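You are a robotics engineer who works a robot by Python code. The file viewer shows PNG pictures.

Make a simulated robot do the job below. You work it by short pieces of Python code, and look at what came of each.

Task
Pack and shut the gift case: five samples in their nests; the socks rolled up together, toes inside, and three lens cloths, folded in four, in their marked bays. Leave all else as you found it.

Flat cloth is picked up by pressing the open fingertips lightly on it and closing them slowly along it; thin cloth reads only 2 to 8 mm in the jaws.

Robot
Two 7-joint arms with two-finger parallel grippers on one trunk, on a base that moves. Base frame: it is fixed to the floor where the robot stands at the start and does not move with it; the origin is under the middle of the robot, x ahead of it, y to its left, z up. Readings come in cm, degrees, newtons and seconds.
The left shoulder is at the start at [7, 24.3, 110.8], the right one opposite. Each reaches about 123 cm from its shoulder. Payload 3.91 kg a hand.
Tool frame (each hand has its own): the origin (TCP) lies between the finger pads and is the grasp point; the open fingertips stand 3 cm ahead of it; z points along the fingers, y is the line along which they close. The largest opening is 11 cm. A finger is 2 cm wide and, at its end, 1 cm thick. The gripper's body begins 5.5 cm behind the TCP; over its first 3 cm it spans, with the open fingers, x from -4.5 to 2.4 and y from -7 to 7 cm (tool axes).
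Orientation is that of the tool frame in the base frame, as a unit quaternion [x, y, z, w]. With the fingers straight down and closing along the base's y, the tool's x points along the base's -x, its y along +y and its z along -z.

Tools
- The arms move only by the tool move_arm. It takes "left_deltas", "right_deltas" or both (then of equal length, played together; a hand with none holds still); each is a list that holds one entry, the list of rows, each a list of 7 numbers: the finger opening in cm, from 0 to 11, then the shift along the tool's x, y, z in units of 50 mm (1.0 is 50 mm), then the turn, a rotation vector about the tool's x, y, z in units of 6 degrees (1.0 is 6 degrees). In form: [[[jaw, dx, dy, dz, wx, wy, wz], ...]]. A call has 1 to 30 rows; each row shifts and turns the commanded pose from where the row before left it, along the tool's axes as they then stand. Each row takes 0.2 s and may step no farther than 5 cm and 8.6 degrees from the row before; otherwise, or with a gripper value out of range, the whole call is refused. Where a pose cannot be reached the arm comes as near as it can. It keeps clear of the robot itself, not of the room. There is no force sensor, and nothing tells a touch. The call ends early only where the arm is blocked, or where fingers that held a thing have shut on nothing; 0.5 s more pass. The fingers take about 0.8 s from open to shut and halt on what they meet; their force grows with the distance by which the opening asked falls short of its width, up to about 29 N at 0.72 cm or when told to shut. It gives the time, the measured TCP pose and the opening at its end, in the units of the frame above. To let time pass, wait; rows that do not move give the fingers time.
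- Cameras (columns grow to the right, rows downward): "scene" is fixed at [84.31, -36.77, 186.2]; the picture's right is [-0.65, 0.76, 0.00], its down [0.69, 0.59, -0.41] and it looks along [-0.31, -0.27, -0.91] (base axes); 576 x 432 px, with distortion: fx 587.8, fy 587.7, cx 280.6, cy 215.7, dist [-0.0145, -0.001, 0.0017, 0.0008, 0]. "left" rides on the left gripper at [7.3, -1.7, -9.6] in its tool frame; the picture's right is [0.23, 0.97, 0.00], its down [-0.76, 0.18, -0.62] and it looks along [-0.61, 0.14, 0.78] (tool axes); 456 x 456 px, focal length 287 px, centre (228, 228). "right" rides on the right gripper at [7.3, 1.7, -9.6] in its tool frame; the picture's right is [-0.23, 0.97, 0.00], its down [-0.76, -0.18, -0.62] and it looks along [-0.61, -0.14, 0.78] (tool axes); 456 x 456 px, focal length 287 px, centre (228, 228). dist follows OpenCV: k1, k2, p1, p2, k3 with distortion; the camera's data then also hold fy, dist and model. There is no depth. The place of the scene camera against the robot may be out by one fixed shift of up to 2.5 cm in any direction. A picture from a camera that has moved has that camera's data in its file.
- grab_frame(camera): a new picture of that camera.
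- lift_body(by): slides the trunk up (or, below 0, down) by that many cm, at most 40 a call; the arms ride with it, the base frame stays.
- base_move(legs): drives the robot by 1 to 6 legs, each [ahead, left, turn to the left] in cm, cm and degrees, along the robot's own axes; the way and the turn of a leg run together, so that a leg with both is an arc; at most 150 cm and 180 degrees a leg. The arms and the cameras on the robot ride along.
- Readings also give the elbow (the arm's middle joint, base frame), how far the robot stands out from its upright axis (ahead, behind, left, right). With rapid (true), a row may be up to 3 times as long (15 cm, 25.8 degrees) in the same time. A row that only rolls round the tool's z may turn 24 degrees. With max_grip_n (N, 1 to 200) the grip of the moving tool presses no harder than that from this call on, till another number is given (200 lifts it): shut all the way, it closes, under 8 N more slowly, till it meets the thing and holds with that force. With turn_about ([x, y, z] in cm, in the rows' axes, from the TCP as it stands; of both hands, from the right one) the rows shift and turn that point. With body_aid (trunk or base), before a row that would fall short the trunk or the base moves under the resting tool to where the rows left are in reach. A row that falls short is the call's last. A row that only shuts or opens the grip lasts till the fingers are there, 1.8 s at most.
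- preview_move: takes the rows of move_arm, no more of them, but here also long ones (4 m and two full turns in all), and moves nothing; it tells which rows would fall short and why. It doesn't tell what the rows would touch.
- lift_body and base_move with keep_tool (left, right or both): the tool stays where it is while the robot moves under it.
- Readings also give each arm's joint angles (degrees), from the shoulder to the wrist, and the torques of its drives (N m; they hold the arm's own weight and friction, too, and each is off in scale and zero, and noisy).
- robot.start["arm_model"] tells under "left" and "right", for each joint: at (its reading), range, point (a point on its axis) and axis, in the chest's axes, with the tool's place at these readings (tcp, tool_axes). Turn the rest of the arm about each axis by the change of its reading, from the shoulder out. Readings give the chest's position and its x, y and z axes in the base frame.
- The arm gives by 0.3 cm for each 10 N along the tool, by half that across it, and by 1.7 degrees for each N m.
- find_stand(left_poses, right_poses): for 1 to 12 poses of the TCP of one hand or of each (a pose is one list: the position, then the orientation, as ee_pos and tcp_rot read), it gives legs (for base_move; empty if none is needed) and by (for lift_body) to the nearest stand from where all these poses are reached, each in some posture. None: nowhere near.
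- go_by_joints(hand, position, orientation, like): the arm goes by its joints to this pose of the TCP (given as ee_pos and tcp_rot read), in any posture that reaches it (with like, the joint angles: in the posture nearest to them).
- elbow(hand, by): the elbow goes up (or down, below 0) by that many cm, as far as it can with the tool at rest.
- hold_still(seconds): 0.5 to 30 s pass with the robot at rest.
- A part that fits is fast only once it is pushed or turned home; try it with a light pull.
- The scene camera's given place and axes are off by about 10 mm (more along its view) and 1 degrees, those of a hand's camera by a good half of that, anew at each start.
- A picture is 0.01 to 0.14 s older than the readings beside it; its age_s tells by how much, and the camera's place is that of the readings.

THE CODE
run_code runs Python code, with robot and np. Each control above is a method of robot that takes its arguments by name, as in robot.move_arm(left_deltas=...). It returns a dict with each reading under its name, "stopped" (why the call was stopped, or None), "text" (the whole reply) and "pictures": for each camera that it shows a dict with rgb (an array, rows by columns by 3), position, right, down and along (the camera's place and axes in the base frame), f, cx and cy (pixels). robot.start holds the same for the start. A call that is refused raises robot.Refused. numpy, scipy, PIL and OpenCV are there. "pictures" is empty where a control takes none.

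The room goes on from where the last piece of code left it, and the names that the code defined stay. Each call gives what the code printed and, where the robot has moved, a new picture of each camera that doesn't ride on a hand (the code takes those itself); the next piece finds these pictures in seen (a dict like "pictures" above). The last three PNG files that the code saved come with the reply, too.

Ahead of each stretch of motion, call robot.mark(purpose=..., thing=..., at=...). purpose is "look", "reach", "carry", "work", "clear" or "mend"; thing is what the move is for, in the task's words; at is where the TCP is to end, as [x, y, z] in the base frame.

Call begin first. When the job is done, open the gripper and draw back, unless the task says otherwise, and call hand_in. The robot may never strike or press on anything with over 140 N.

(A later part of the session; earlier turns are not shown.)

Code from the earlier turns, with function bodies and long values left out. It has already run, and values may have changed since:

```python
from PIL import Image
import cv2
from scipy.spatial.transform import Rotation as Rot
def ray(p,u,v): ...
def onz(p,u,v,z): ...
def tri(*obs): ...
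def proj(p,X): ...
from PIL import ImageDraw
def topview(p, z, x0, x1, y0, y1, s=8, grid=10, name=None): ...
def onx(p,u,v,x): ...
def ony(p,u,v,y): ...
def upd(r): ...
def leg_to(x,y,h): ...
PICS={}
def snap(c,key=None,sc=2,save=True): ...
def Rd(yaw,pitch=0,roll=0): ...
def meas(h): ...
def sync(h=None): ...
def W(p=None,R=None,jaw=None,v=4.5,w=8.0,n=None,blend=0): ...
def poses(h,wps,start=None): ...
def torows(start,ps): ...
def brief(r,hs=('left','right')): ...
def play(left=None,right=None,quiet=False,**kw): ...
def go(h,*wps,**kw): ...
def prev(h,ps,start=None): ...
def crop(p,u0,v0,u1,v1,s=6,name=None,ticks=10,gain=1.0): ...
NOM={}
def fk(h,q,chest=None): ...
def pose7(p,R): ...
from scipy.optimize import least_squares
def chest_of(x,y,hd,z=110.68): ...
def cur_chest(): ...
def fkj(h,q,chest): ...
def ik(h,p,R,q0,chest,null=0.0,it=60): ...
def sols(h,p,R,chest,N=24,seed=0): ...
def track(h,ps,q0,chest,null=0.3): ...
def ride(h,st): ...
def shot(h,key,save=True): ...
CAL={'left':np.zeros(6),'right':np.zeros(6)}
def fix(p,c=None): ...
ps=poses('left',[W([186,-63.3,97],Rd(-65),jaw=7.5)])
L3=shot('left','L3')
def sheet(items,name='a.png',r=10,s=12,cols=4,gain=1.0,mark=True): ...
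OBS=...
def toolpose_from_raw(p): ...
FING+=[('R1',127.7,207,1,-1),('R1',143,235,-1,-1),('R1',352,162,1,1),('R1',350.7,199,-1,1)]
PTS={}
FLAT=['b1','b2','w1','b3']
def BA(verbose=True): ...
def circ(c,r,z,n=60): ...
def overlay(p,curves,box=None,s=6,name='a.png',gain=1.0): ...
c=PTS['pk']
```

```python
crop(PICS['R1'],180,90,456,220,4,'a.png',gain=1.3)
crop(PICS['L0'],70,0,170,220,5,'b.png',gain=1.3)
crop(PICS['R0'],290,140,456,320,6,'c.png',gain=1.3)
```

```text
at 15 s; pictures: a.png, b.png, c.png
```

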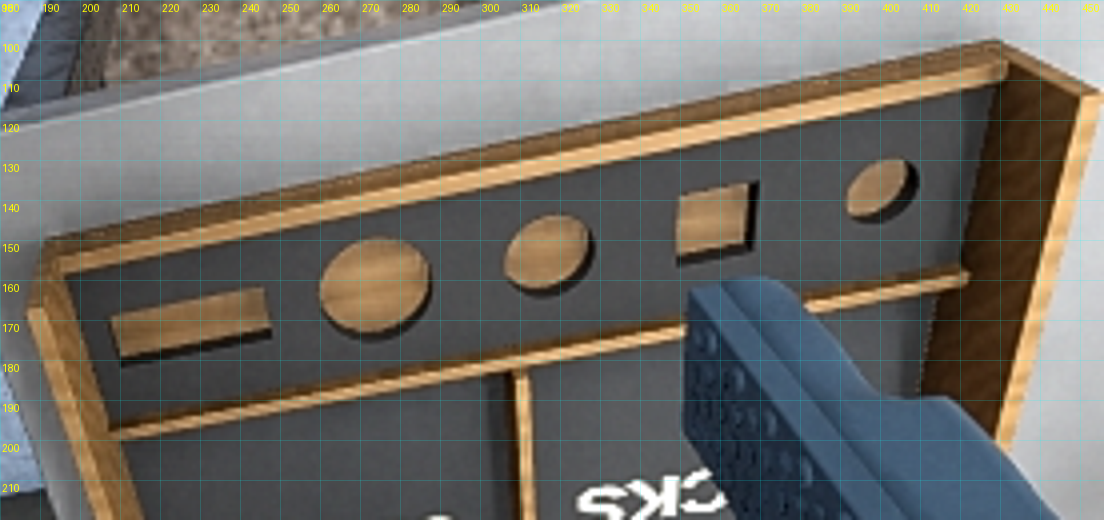

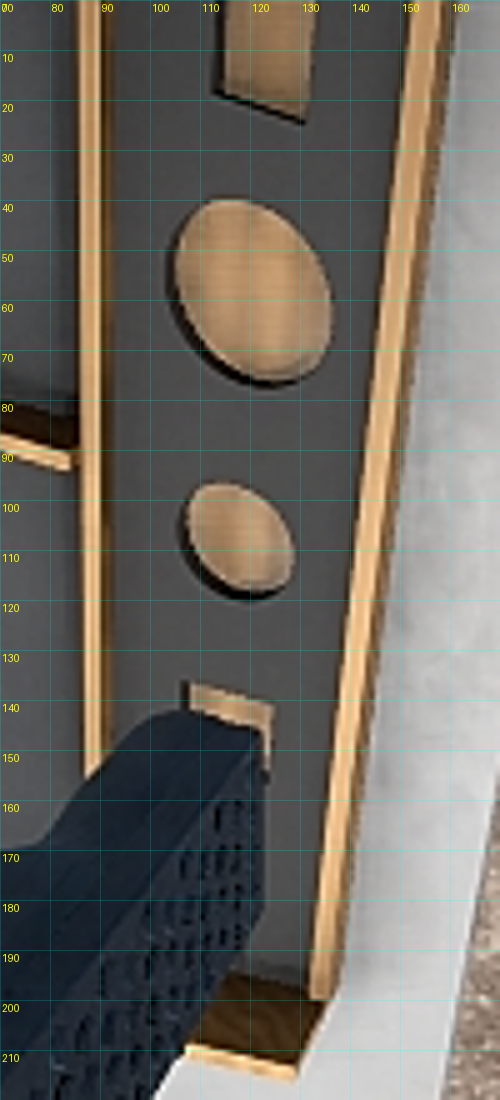

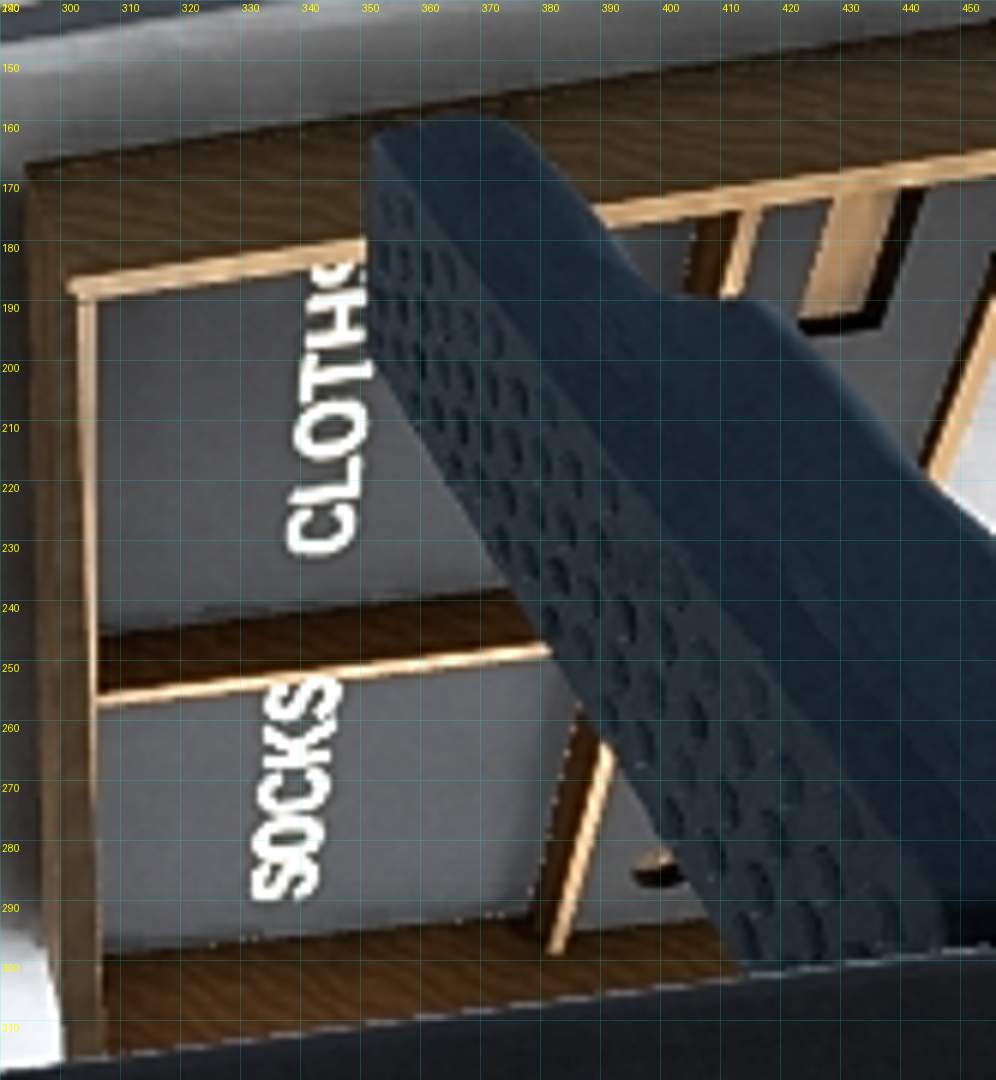

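```python
OBS.update({'ob_bl':[('R1',247.9,174.3),('L0',112.3,19.3),('R0',422.8,195.8)],'ob_fl':[('R1',245.7,161.6),('L0',131,25.3),('R0',436.5,194.5)],
'n4':[('R1',274,162),('L0',119.8,58.7)],'n3':[('R1',317.2,153.8),('L0',117.3,108.2)],
'sideL_top':[('R1',455.5,113),('L0',129,216.3)],'divL':[('R1',421.7,158.5),('R0',382.7,299)],'divM_front':[('R1',310.3,182.3),('L0',84,92.5),('R0',381.7,248.3)],
'divM_back':[('R1',313.5,261),('R0',306,256.7)],'frontL':[('R1',431.3,107.3),('L0',134.5,200)]})
BA()
print('depth', tri((PICS['R1'],247.5,171.7),(PICS['R0'],423.3,193)), )
for k,u,v,ref in [('R1',247.4,171.7,'ob_bl'),('R0',433.8,192,'ob_fl')]:
    o,d=ray(PICS[k],u,v);X=PTS[ref];t=np.dot(X[:2]-o[:2],d[:2])/np.dot(d[:2],d[:2]);print(o+t*d,X)
```

```text
cal [-0.38  0.03  0.21  0.13 -0.31 -0.22 -0.43 -0.62 -0.03  0.17 -0.23 -0.48  0.97  2.97  0.06 79.91]
sd  [0.03 0.07 0.13 0.11 0.08 0.07 0.04 0.08 0.13 0.18 0.09 0.15 0.02 0.1  0.04 0.18]
rms 1.58 [(('ob_bl', 'R0'), array([-0.9,  2.2])), (('divM_front', 'R1'), array([ 5.9, -0.9])), (('divM_front', 'L0'), array([-2.8, -0.5])), (('divM_front', 'R0'), array([  2. , -13.8]))]
{'b1': [154.44, -55.08, 79.91], 'b2': [150.88, -80.1, 79.9], 'w1': [153.56, -52.29, 79.92], 'b3': [175.65, -83.3, 79.9], 'g1': [187.38, -56.04, 79.62], 'bt': [194.94, -72.82, 83.93], 'pk': [184.95, -63.51, 82.23], 's1': [146.3, -41.89, 80.27], 's2': [142.05, -67.84, 80.09], 'die5': [147.58, -58.31, 82.83], 'ob_bl': [69.33, -29.69, 81.63], 'ob_fl': [69.5, -27.15, 81.56], 'n4': [74.44, -29.11, 80.45], 'n3': [82.09, -29.42, 80.81], 'sideL_top': [100.5, -25.52, 86.58], 'divL': [99.14, -34.36, 82.42], 'divM_front': [80.99, -35.29, 80.24], 'divM_back': [78.52, -52.86, 83.89], 'frontL': [99.42, -25.59, 82.4]}
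depth (array([ 69.2 , -29.33,  80.91]), [0.22, 0.22])
[ 69.31340136 -29.68879628  80.49043422] [ 69.333944   -29.69174074  81.62557549]
[ 69.44534524 -27.08591246  80.57917471] [ 69.49835138 -27.14743667  81.55565821]
at 15 s; pictures: none, as the robot has not moved
```

```python
OBS['divM_front']=OBS['divM_front'][:2];BA(False)
ZT=79.8
c=onz(L3,222.3,107.6,82.3);print(c,PTS['pk'])
go('left',W([c[0],c[1],88],jaw=7,v=3.5,blend=1),W([c[0],c[1],84.0],v=1.5))
go('left',W(jaw=0,n=1))
L4=shot('left','L4')
```

```text
[184.95190779 -63.51661343  82.3       ] [184.95471263 -63.50698251  82.30166553]
t=16.9 left: pos [185.07 -63.44  84.05] err [0.12 0.08 0.05] rot err [-0.1  0.1 -0. ] gap 6.9 elbow [201.1, -16.1, 111.5] q [92.9, 60.2, -102.2, 81.0, -87.1, 80.5, -131.8]
t=18.0 left: pos [185.06 -63.39  84.11] err [0.11 0.13 0.11] rot err [ 0.1  0.1 -0. ] gap 4.65 elbow [201.1, -16.1, 111.5] q [92.9, 60.3, -102.1, 81.0, -87.1, 80.5, -131.8]
at 18 s; pictures: scene, left.png
```

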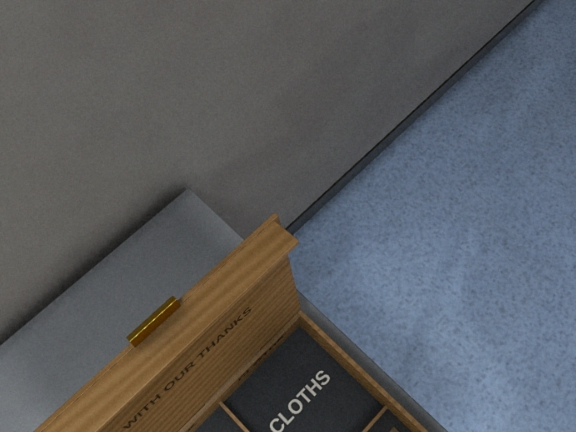

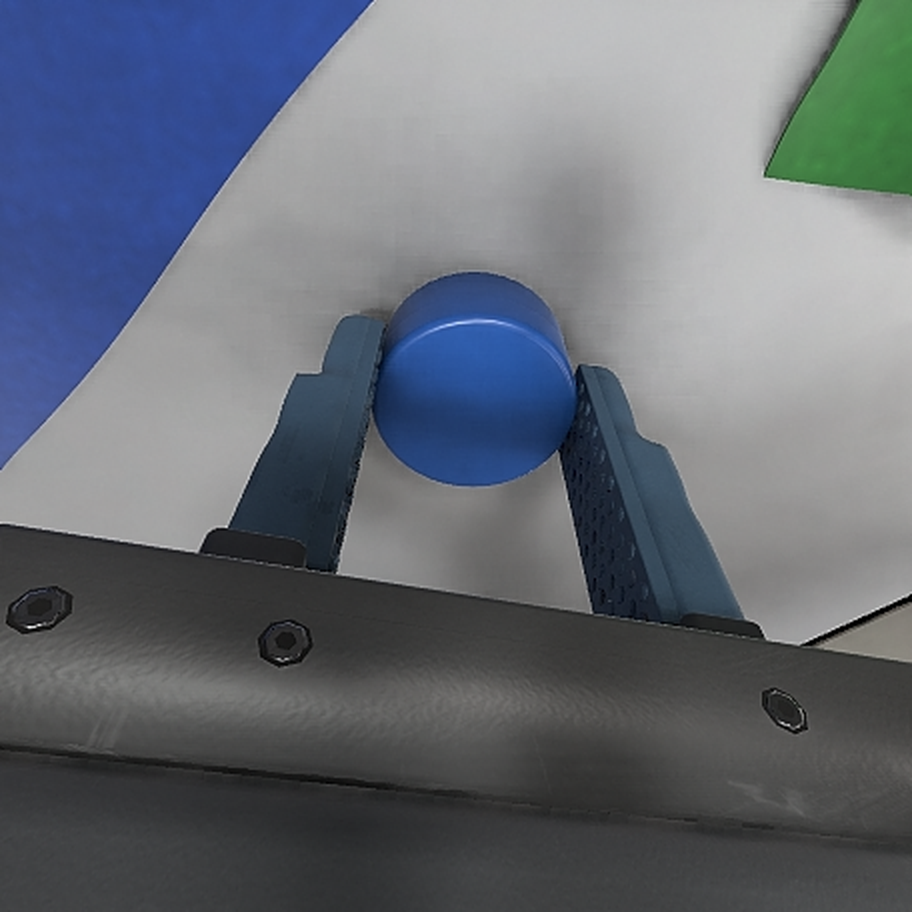

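```python
def fitcircle(p,pts,z,r=None):
    X=np.array([onz(p,u,v,z) for u,v in pts])[:,:2]
    f=(lambda x:np.linalg.norm(X-x[:2],axis=1)-(x[2] if r is None else r))
    s=least_squares(f,[*X.mean(0),2.0]);return s.x,np.abs(s.fun).max()
def edgepts(p,c,r,z,angs,chan,span=0.5,sign=1):
    out=[];im=chan(p['rgb'].astype(np.float32))
    for a in np.radians(angs):
        rr=np.linspace(r-span,r+span,61);X=np.stack([c[0]+rr*np.cos(a),c[1]+rr*np.sin(a),np.full(61,z)],1);uv=proj(p,X).astype(np.float32)
        v=cv2.remap(im,uv[None,:,0]-.5,uv[None,:,1]-.5,cv2.INTER_CUBIC)[0];g=np.convolve(sign*np.gradient(v),np.ones(5)/5,'same')
        out.append(uv[np.argmax(g[3:-3])+3])
    return out
blue=lambda im:im[...,2]-im[...,0]
pts=edgepts(L4,c,2.35,79.9,np.arange(115-50,115+51,10),blue,sign=-1);f1=fitcircle(L4,pts,79.9,2.35);print(f1)
pts=edgepts(L4,c,2.35,82.2,np.arange(-65-50,-65+51,10),blue,sign=-1);f2=fitcircle(L4,pts,82.2,2.35);print(f2)
HELD=L4['Q'].inv().apply(np.array([*((f1[0][:2]+f2[0][:2])/2),ZT])-L4['P']);print('in hand',HELD)
overlay(L4,[circ(f1[0],2.35,79.9),circ(f2[0],2.35,82.2)],s=7)
robot.mark(purpose='carry',thing='blue round sample',at=[74.4,-29.1,84.8])
r=upd(robot.lift_body(by=12));sync();brief(r)
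ps=poses('left',[W([140,-32,102],Rd(-80))]);print(prev('left',ps))
```

```text
(array([185.18426573, -63.52110084,   2.        ]), np.float64(0.015431572361685575))
(array([185.261639  , -63.65939467,   2.        ]), np.float64(0.01698563749207338))
in hand [-0.25763147  0.06766864  4.30950109]
t=20.0 left: pos [185.07 -63.45  96.03] err [0. 0. 0.] rot err [0. 0. 0.] gap 4.65 elbow [201.1, -16.1, 123.7] q [93.4, 60.3, -102.9, 81.1, -86.8, 80.4, -131.8]
t=20.0 right: pos [ 71.18 -12.63 131.89] err [0. 0. 0.] rot err [0. 0. 0.] gap 10.99 elbow [67.6, 38.1, 151.6] q [37.1, 130.3, -26.0, 123.2, 125.7, -86.9, 10.4]
every row is in reach
at 20 s; pictures: scene, a.png
```

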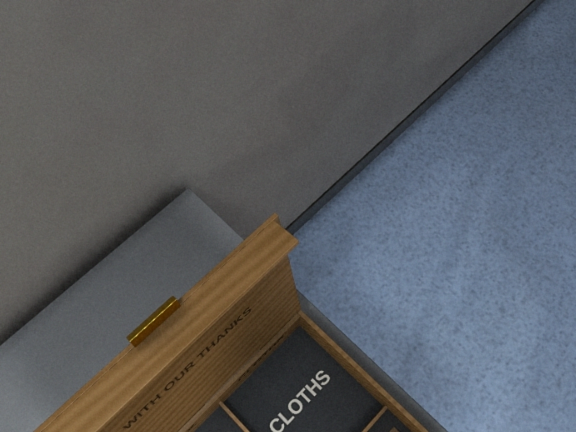

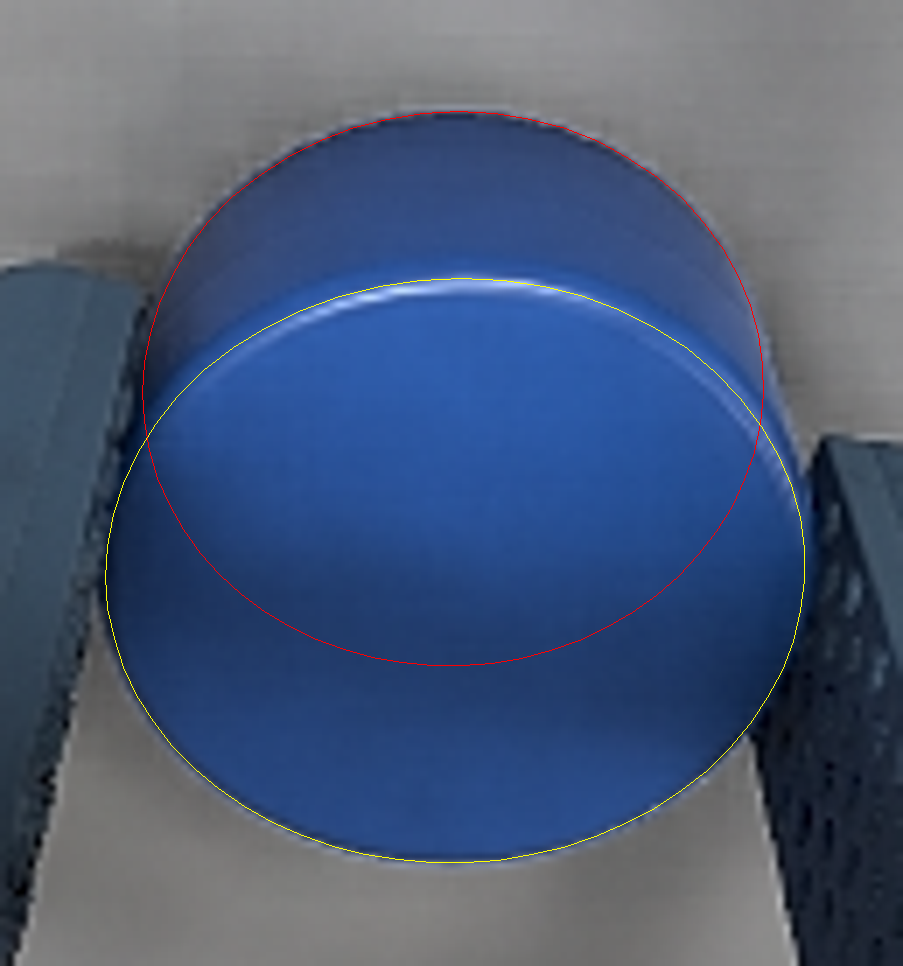

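```python
play(left=ps)
L5=shot('left','L5');topview(L5,80.1,105,185,-90,-20,13,name='a.png',grid=5)
r=upd(robot.base_move(legs=[leg_to(121,10,-106)]));sync();brief(r);print(r['robot x, y, heading'],r['stands out'],[l for l in r['text'].split('\n')][-1])
L6=shot('left','L6');R2=shot('right','R2')
ps=poses('left',[W([74.4,-29.1,92],Rd(-93))]);print(prev('left',ps+poses('left',[W([74.4,-29.1,84.8])],start=ps[-1])))
```

```text
t=23.1 left: pos [139.82 -31.95 101.98] err [-0.18  0.05 -0.02] rot err [-0.2 -0.3 -0.2] gap 4.65 elbow [189.7, -27.2, 127.4] q [97.2, 43.2, -99.8, 130.6, -89.7, 82.9, -80.0]
t=25.6 left: pos [113.7  -46.02 102.02] err [0. 0. 0.] rot err [0. 0. 0.] gap 4.65 elbow [163.2, -53.0, 127.6] q [97.5, 43.1, -99.9, 130.6, -89.5, 82.8, -80.0]
t=25.6 right: pos [ 51.19 -11.19 131.85] err [0. 0. 0.] rot err [0. 0. 0.] gap 10.99 elbow [59.7, 38.9, 151.7] q [37.1, 130.4, -25.8, 123.3, 125.7, -86.9, 10.5]
[120.37, 10.52, -106.3] [60.0, 27.0, 67.0, 76.0] chest axes: [[-0.2789, -0.9603, -0.0058], [0.9603, -0.2789, 0.0025], [-0.004, -0.0049, 1.0]]
every row is in reach
at 26 s; pictures: scene, a.png, left.png, right.png
```

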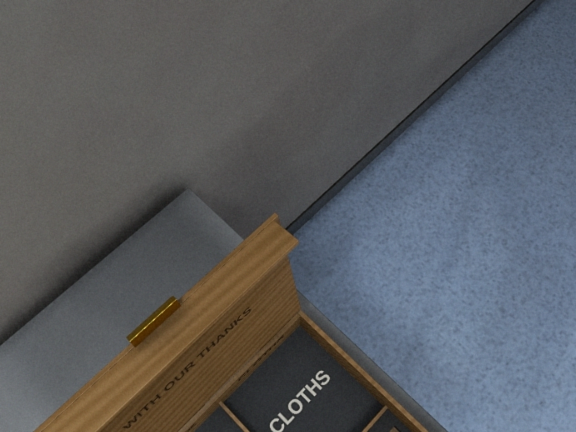

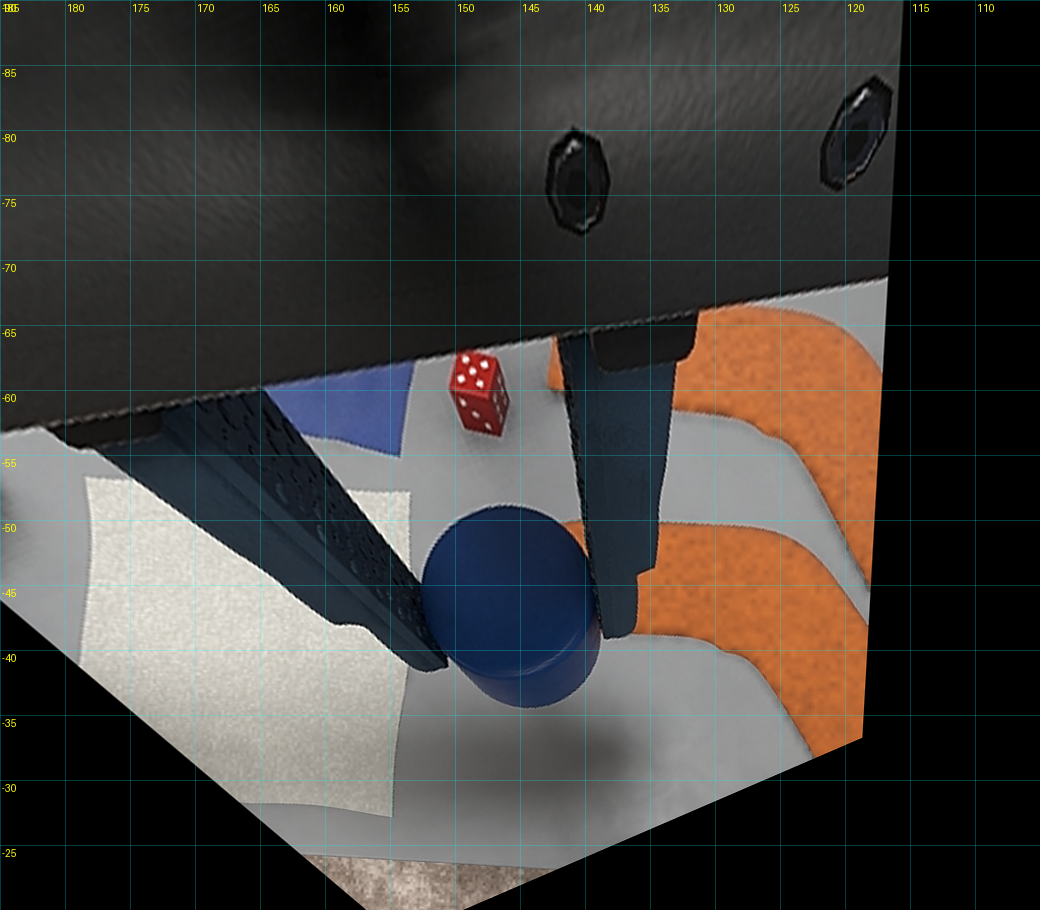

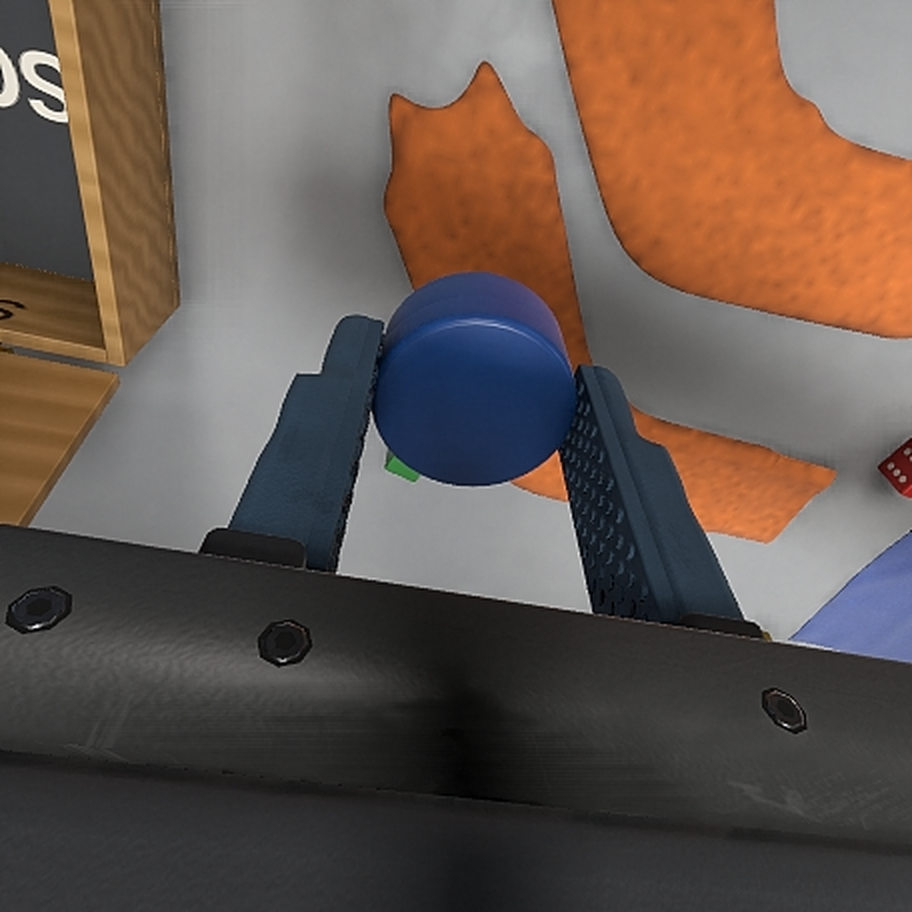

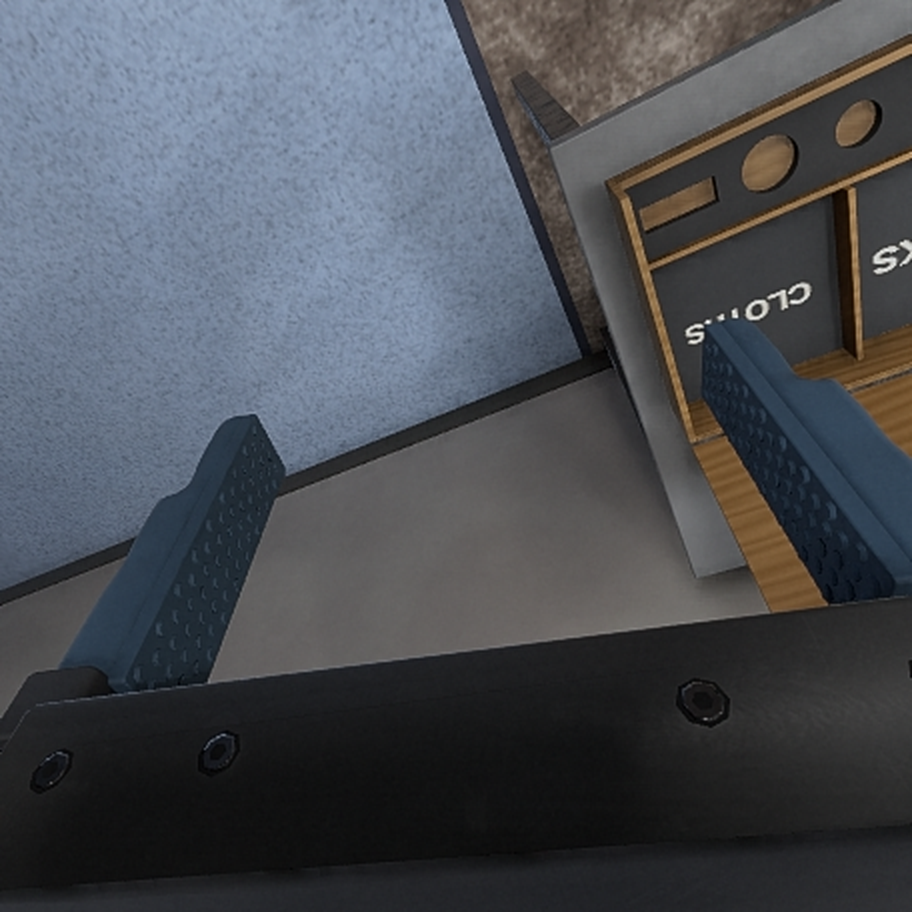

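```python
go('left',W([74.4,-28.9,93],Rd(-93)))
L7=shot('left','L7')
overlay(L7,[circ([74.44,-29.11],2.55,81.6),circ([82.09,-29.42],1.85,81.6)],box=(60,0,400,220),s=3)
```

```text
t=28.1 left: pos [ 74.5  -28.98  92.98] err [ 0.1  -0.08 -0.02] rot err [-0.1 -0.2  0.2] gap 4.65 elbow [118.5, -52.2, 121.0] q [89.0, -5.6, -100.0, 101.1, -93.5, 80.4, -59.9]
at 28 s; pictures: scene, left.png, a.png
```

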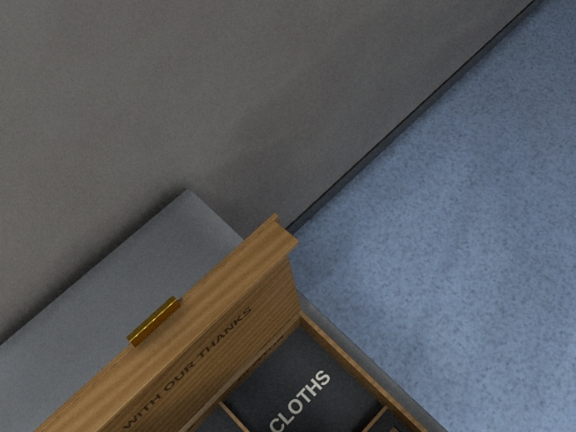

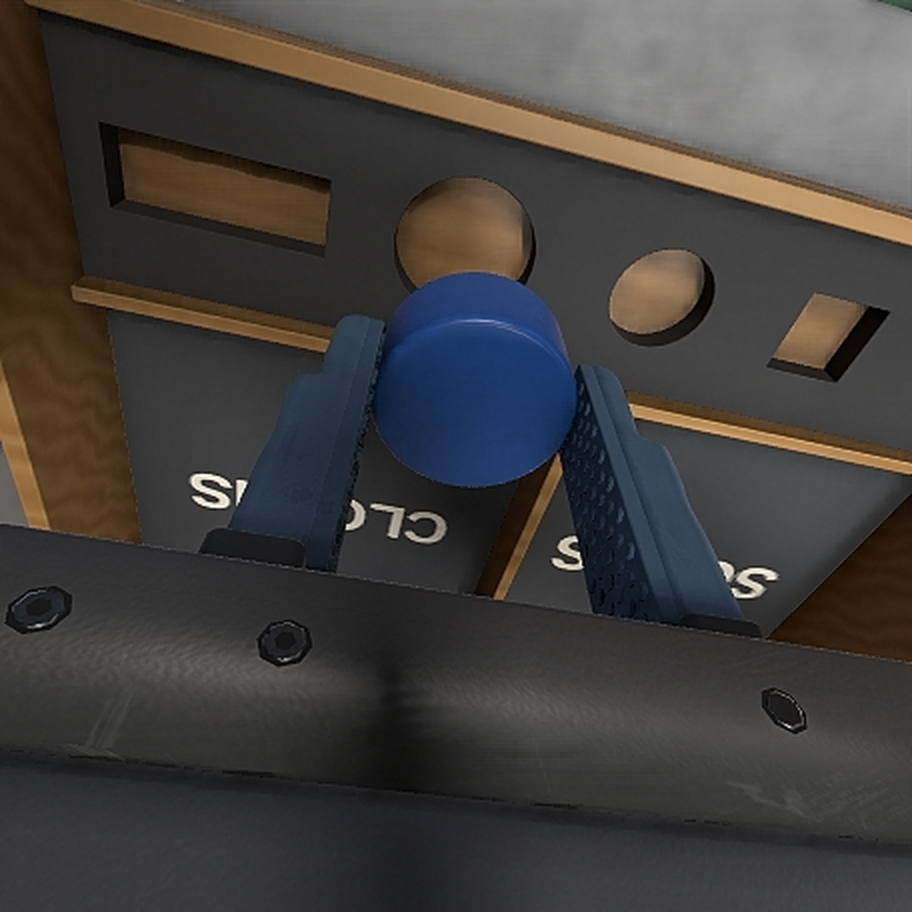

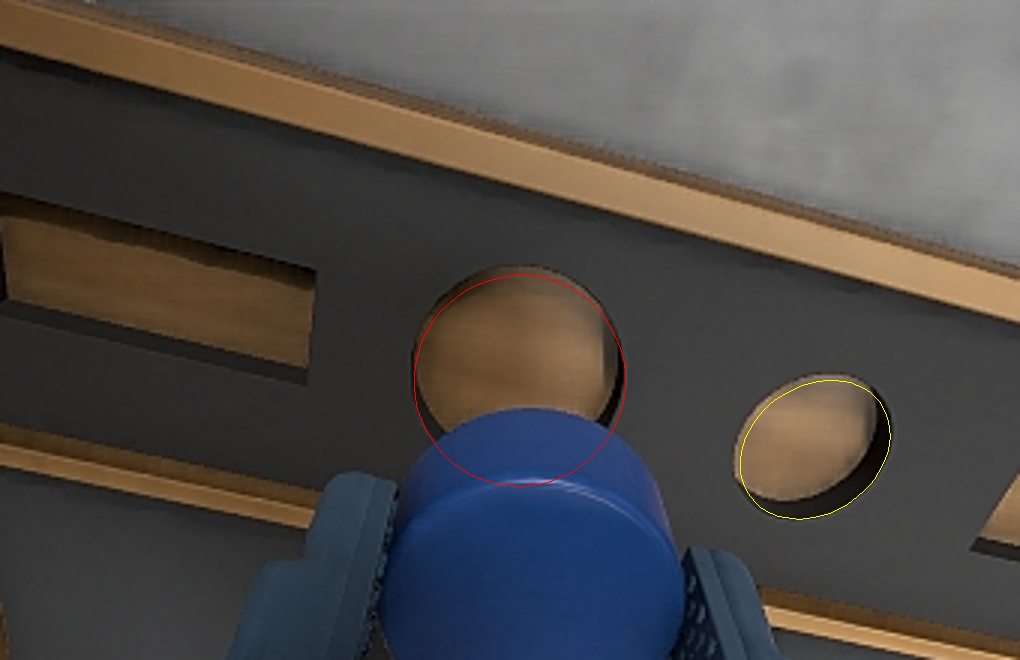

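```python
OBS['ob_bl'].append(('L7',162.1,128.2));OBS['ob_fl'].append(('L7',165.5,90.2))
OBS['ob_fr']=[('L7',49.5,61.2),('R1',207.2,168.8),('R2',319.3,104.5)];OBS['ob_br']=[('L7',54.2,103.8),('R1',209.7,181.8),('R2',322.7,116.7)]
OBS['sq_fr']=[('L7',407,146),('R1',349.2,139.2),('L0',124.8,141.2)];OBS['sq_br']=[('L7',383.5,183),('R1',349,156.6),('L0',106.4,136.2)]
OBS['sq_fl']=[('L7',445.3,155.7),('R1',369.7,135.3)];OBS['sq_bl']=[('L7',418.7,191),('R1',368,152.6)]
OBS['ob_bl'].append(('R2',359,100.5));OBS['ob_fl'].append(('R2',357.7,88.2))
OBS['toeB1']=[('L6',196.3,46.8),('L1',178.5,27)];OBS['toeB2']=[('L6',242.3,30.8),('L1',206.5,17)]
OBS['cuffB1']=[('L6',418.5,235),('L1',339.5,168)];OBS['s2'].append(('L6',385.5,271))
sheet([o for n in['ob_bl','ob_fl','ob_fr','ob_br','sq_fr','sq_br','sq_fl','sq_bl'] for o in OBS[n] if o[0] not in('R0',)],'a.png',r=8,s=10,cols=6,gain=2.2)
sheet([o for n in['toeB1','toeB2','cuffB1','s2'] for o in OBS[n]],'b.png',r=8,s=10,cols=6)
```

```text
at 28 s; pictures: a.png, b.png
```

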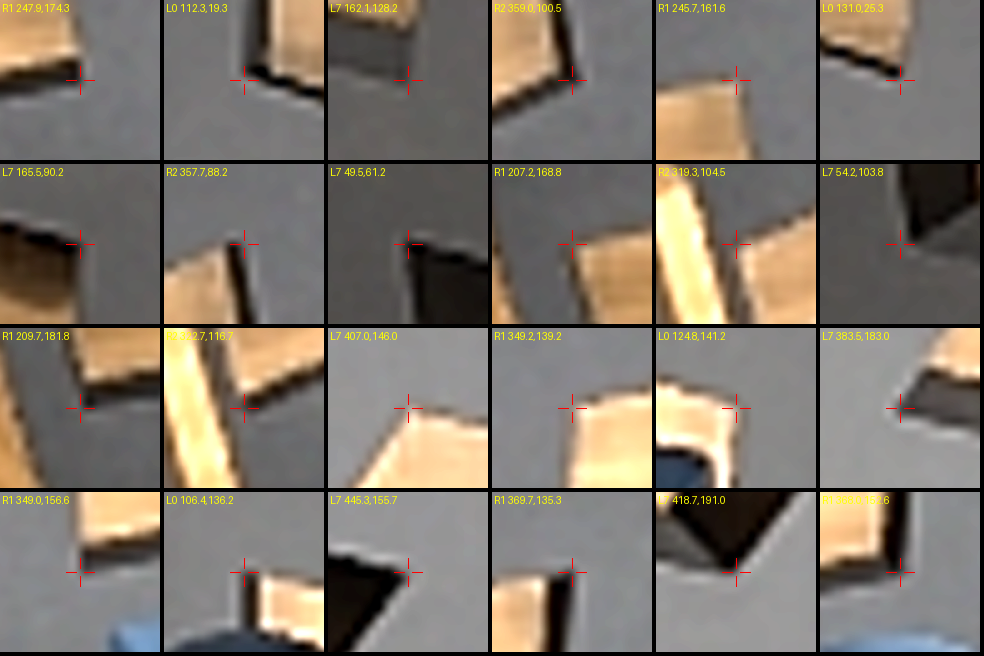

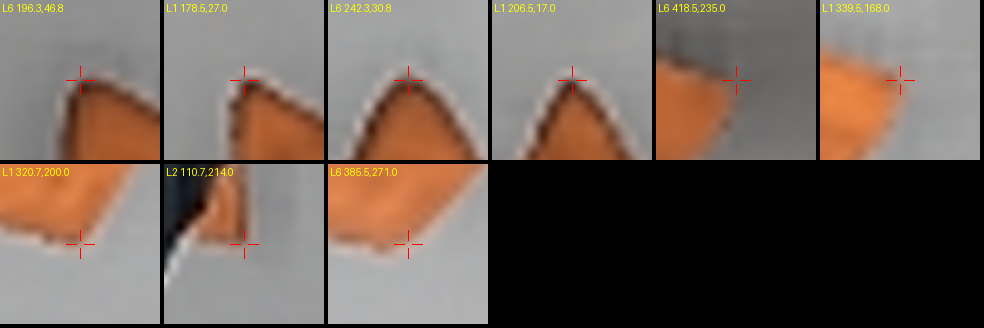

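```python
for n in('n4','n3'): OBS.pop(n)
BA()
ZF=float(np.mean([PTS[n][2] for n in PTS if n[:3] in('ob_','sq_')]));print('foam',ZF)
for k in (L4,):
    pts=edgepts(L4,c,2.35,79.9,np.arange(115-50,115+51,10),blue,sign=-1);f1=fitcircle(L4,pts,79.9,2.35)
    pts=edgepts(L4,c,2.35,82.2,np.arange(-65-50,-65+51,10),blue,sign=-1);f2=fitcircle(L4,pts,82.2,2.35);print(f1,f2,L4['P'])
topview(L7,ZF,60,94,-36,-22,30,name='a.png',grid=1)
```

```text
cal [-0.37  0.02  0.13  0.05 -0.36 -0.24 -0.44 -0.73 -0.11 -0.25 -0.21 -0.44  0.98  2.98  0.09 80.  ]
sd  [0.02 0.06 0.1  0.08 0.06 0.05 0.03 0.07 0.11 0.07 0.07 0.09 0.01 0.1  0.03 0.17]
rms 0.51 [(('divL', 'R0'), array([ 0.5, -2.2]))]
{'b1': [154.38, -55.1, 80.0], 'b2': [150.82, -80.14, 79.99], 'w1': [153.5, -52.31, 80.01], 'b3': [175.61, -83.3, 79.99], 'g1': [187.33, -56.03, 79.76], 'bt': [194.79, -72.67, 84.21], 'pk': [184.91, -63.47, 82.4], 's1': [146.25, -41.91, 80.35], 's2': [142.06, -67.67, 80.38], 'die5': [147.52, -58.33, 82.93], 'ob_bl': [69.35, -29.75, 81.92], 'ob_fl': [69.52, -27.19, 81.93], 'sideL_top': [100.13, -25.45, 87.19], 'divL': [98.96, -34.41, 82.93], 'divM_front': [80.08, -34.02, 82.85], 'divM_back': [78.47, -52.91, 84.41], 'frontL': [99.0, -25.5, 83.17], 'ob_fr': [62.36, -26.7, 82.04], 'ob_br': [62.16, -29.28, 82.11], 'sq_fr': [87.25, -27.89, 82.01], 'sq_br': [87.13, -31.09, 82.0], 'sq_fl': [90.53, -28.11, 81.99], 'sq_bl': [90.35, -31.28, 81.99], 'toeB1': [109.66, -42.78, 80.44], 'toeB2': [113.58, -40.87, 80.28], 'cuffB1': [142.67, -59.82, 80.59]}
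foam 81.99989042452215
(array([185.16978428, -63.49708587,   2.        ]), np.float64(0.01653366074403273)) (array([185.27200301, -63.68065938,   2.        ]), np.float64(0.023455466512949386)) [185.06 -63.39  84.11]
at 28 s; pictures: a.png
```

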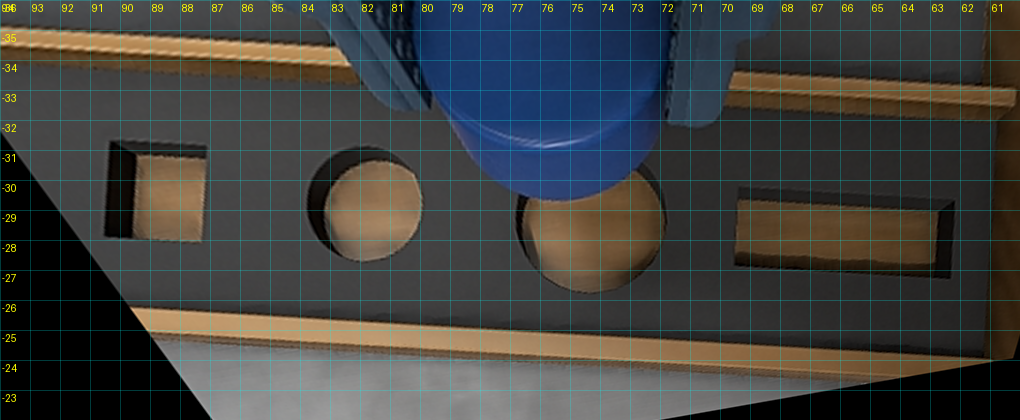

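```python
ZT=79.95
go('left',W([74.33,-28.66,89],v=3,blend=0.5),W([74.33,-28.66,86.5],v=1.2))
L8=shot('left','L8',save=False)
hp=L8['P']+L8['Q'].apply([-0.1,0.03,4.16])
overlay(L8,[circ([74.35,-28.76],2.5,82),circ(hp,2.35,hp[2]+0.1),circ(hp,2.35,hp[2]+2.4)],box=(150,100,330,260),s=6,gain=1.5)
```

```text
t=29.4 left: pos [ 74.3  -28.7   86.42] err [-0.03 -0.04 -0.08] rot err [-0.1 -0.2  0.2] gap 4.65 elbow [117.8, -51.6, 117.3] q [85.4, -6.5, -104.1, 99.0, -97.4, 77.4, -60.0]
at 29 s; pictures: scene, a.png
```

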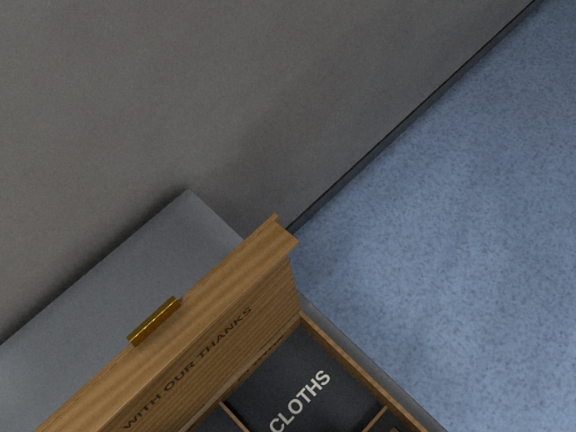

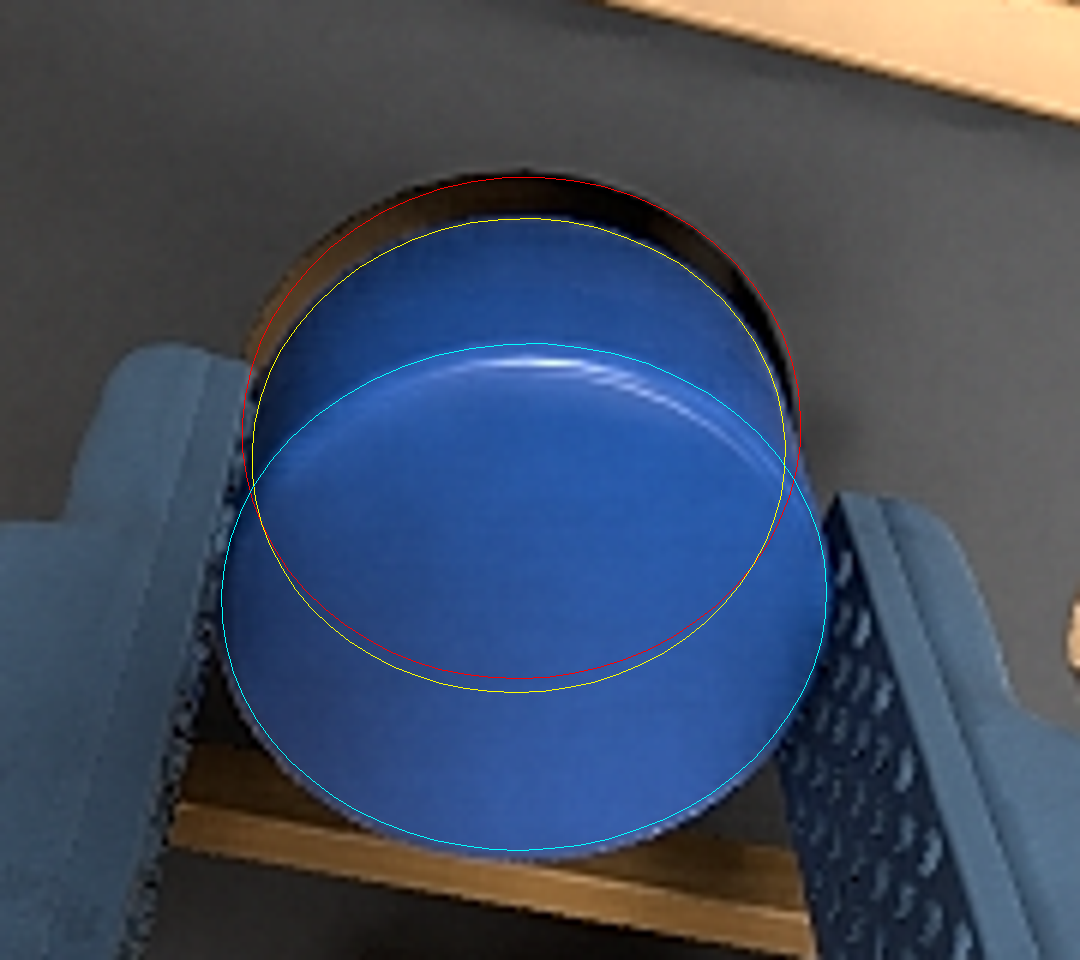

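```python
go('left',W([74.33,-28.57,85.15],v=0.5))
L9=shot('left','L9',save=False);crop(L9,150,100,330,260,5,'a.png',ticks=0,gain=1.5)
if abs(meas('left')[0][2]-85.15)<0.25:
    robot.mark(purpose='clear',thing='blue round sample',at=[76,-30,95])
    go('left',W(jaw=6.2,n=1),W([74.4,-28.6,89],v=2.5,blend=1.5),W([78,-30,96],v=3.5))
    L10=shot('left','L10')
```

```text
t=30.3 left: pos [ 74.35 -28.59  85.09] err [ 0.02 -0.02 -0.06] rot err [-0.1 -0.2  0.2] gap 4.65 elbow [117.7, -51.5, 116.6] q [84.6, -6.7, -104.9, 98.6, -98.3, 76.8, -59.9]
t=32.0 left: pos [ 78.06 -30.04  95.99] err [ 0.06 -0.04 -0.01] rot err [0.2 0.1 0.2] gap 6.23 elbow [122.1, -53.8, 122.8] q [90.8, -1.4, -98.3, 105.9, -92.0, 81.3, -59.6]
at 32 s; pictures: scene, a.png, left.png
```

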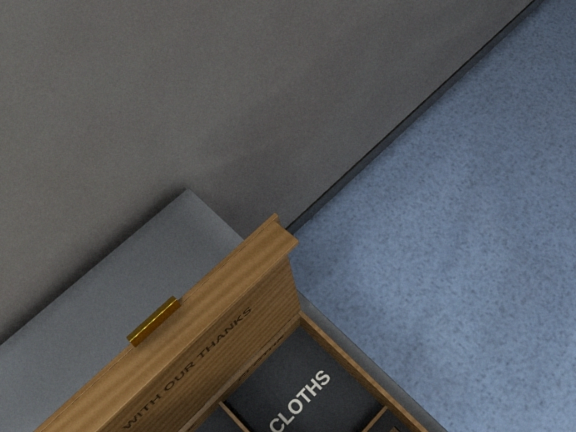

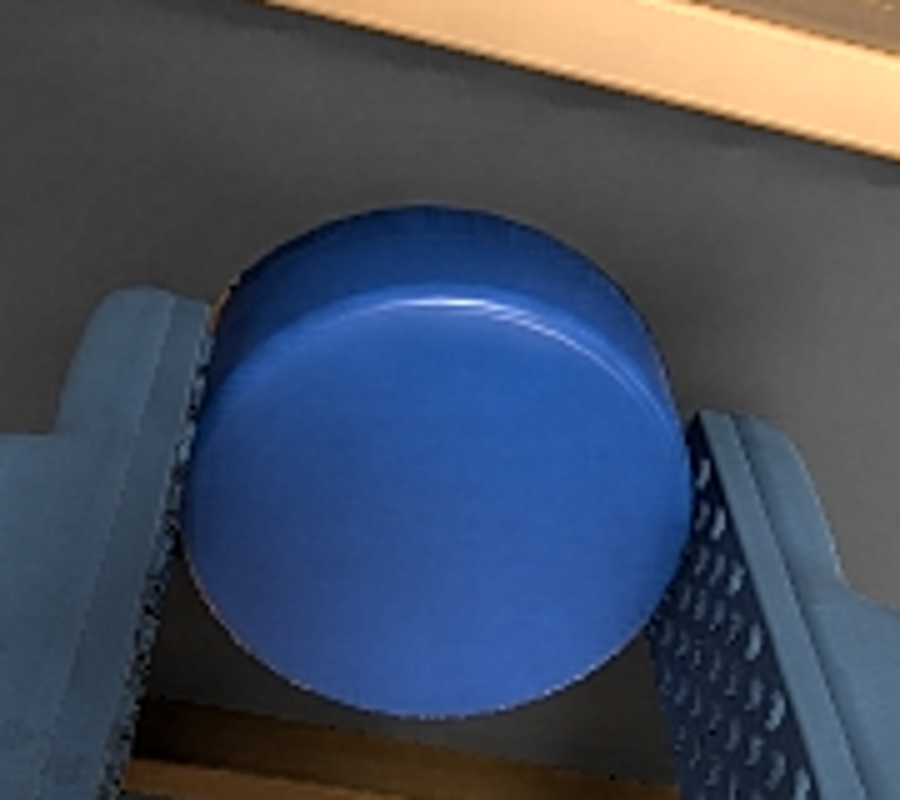

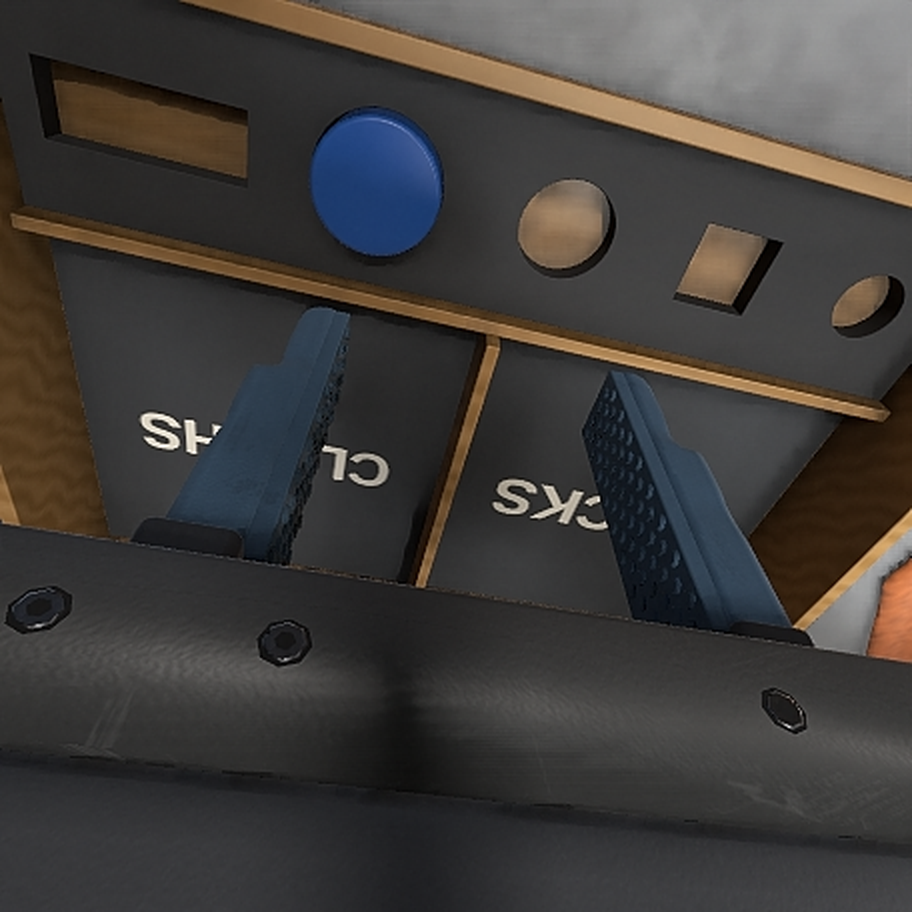

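```python
topview(L10,82,60,100,-36,-22,28,name='a.png',grid=1)
c=PTS['bt']
overlay(L3,[circ(c,1.72,80),circ(c,1.72,81.7),circ(c,1.25,81.7),circ(c,1.25,83),circ(c,0.8,84.2)],s=12,name='b.png')
ps=poses('left',[W([140,-48,100],Rd(-80),blend=20),W([194.8,-72.7,94],Rd(-60),jaw=6)])
print(len(ps),prev('left',ps+poses('left',[W([194.8,-72.7,84.2])],start=ps[-1])))
```

```text
28 every row is in reach
at 32 s; pictures: scene, a.png, b.png
```

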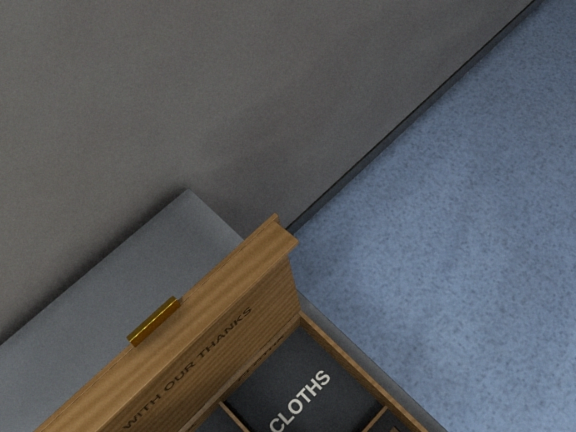

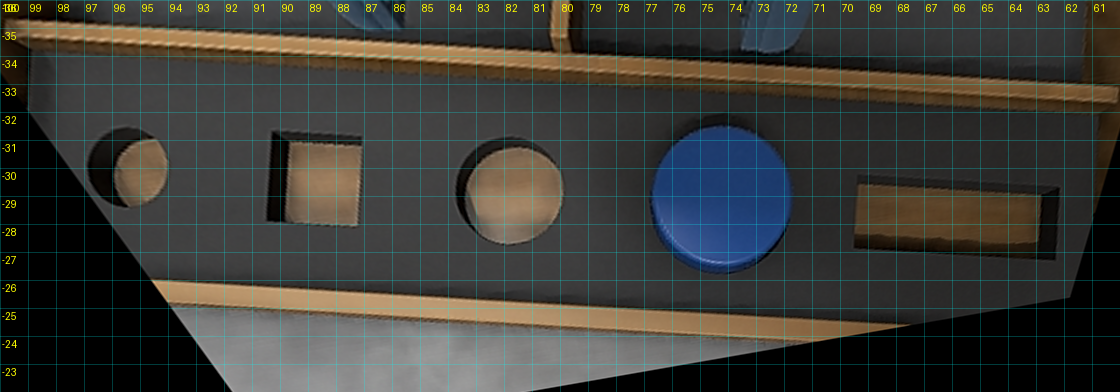

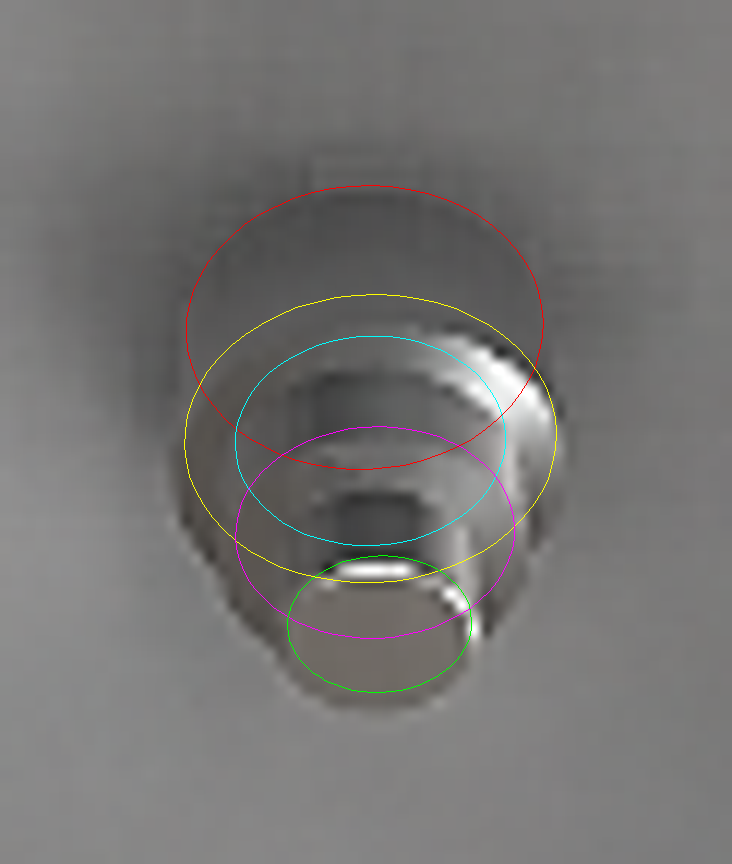

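```python
robot.mark(purpose='reach',thing='stepped steel sample',at=[194.8,-72.7,84.3])
play(left=ps)
L11=shot('left','L11')
c=PTS['bt']
overlay(L11,[circ(c,1.75,80),circ(c,1.75,82.1),circ(c,1.3,82.1),circ(c,1.3,83.2),circ(c,0.85,84.3)],s=10,name='b.png')
```

```text
t=38.7 left: pos [194.91 -72.74  93.88] err [ 0.11 -0.04 -0.12] rot err [ 0.1 -0.1  0.1] gap 5.93 elbow [192.5, -23.0, 121.9] q [87.9, 88.8, -98.3, 74.4, -87.2, 79.6, -148.5]
at 39 s; pictures: scene, left.png, b.png
```

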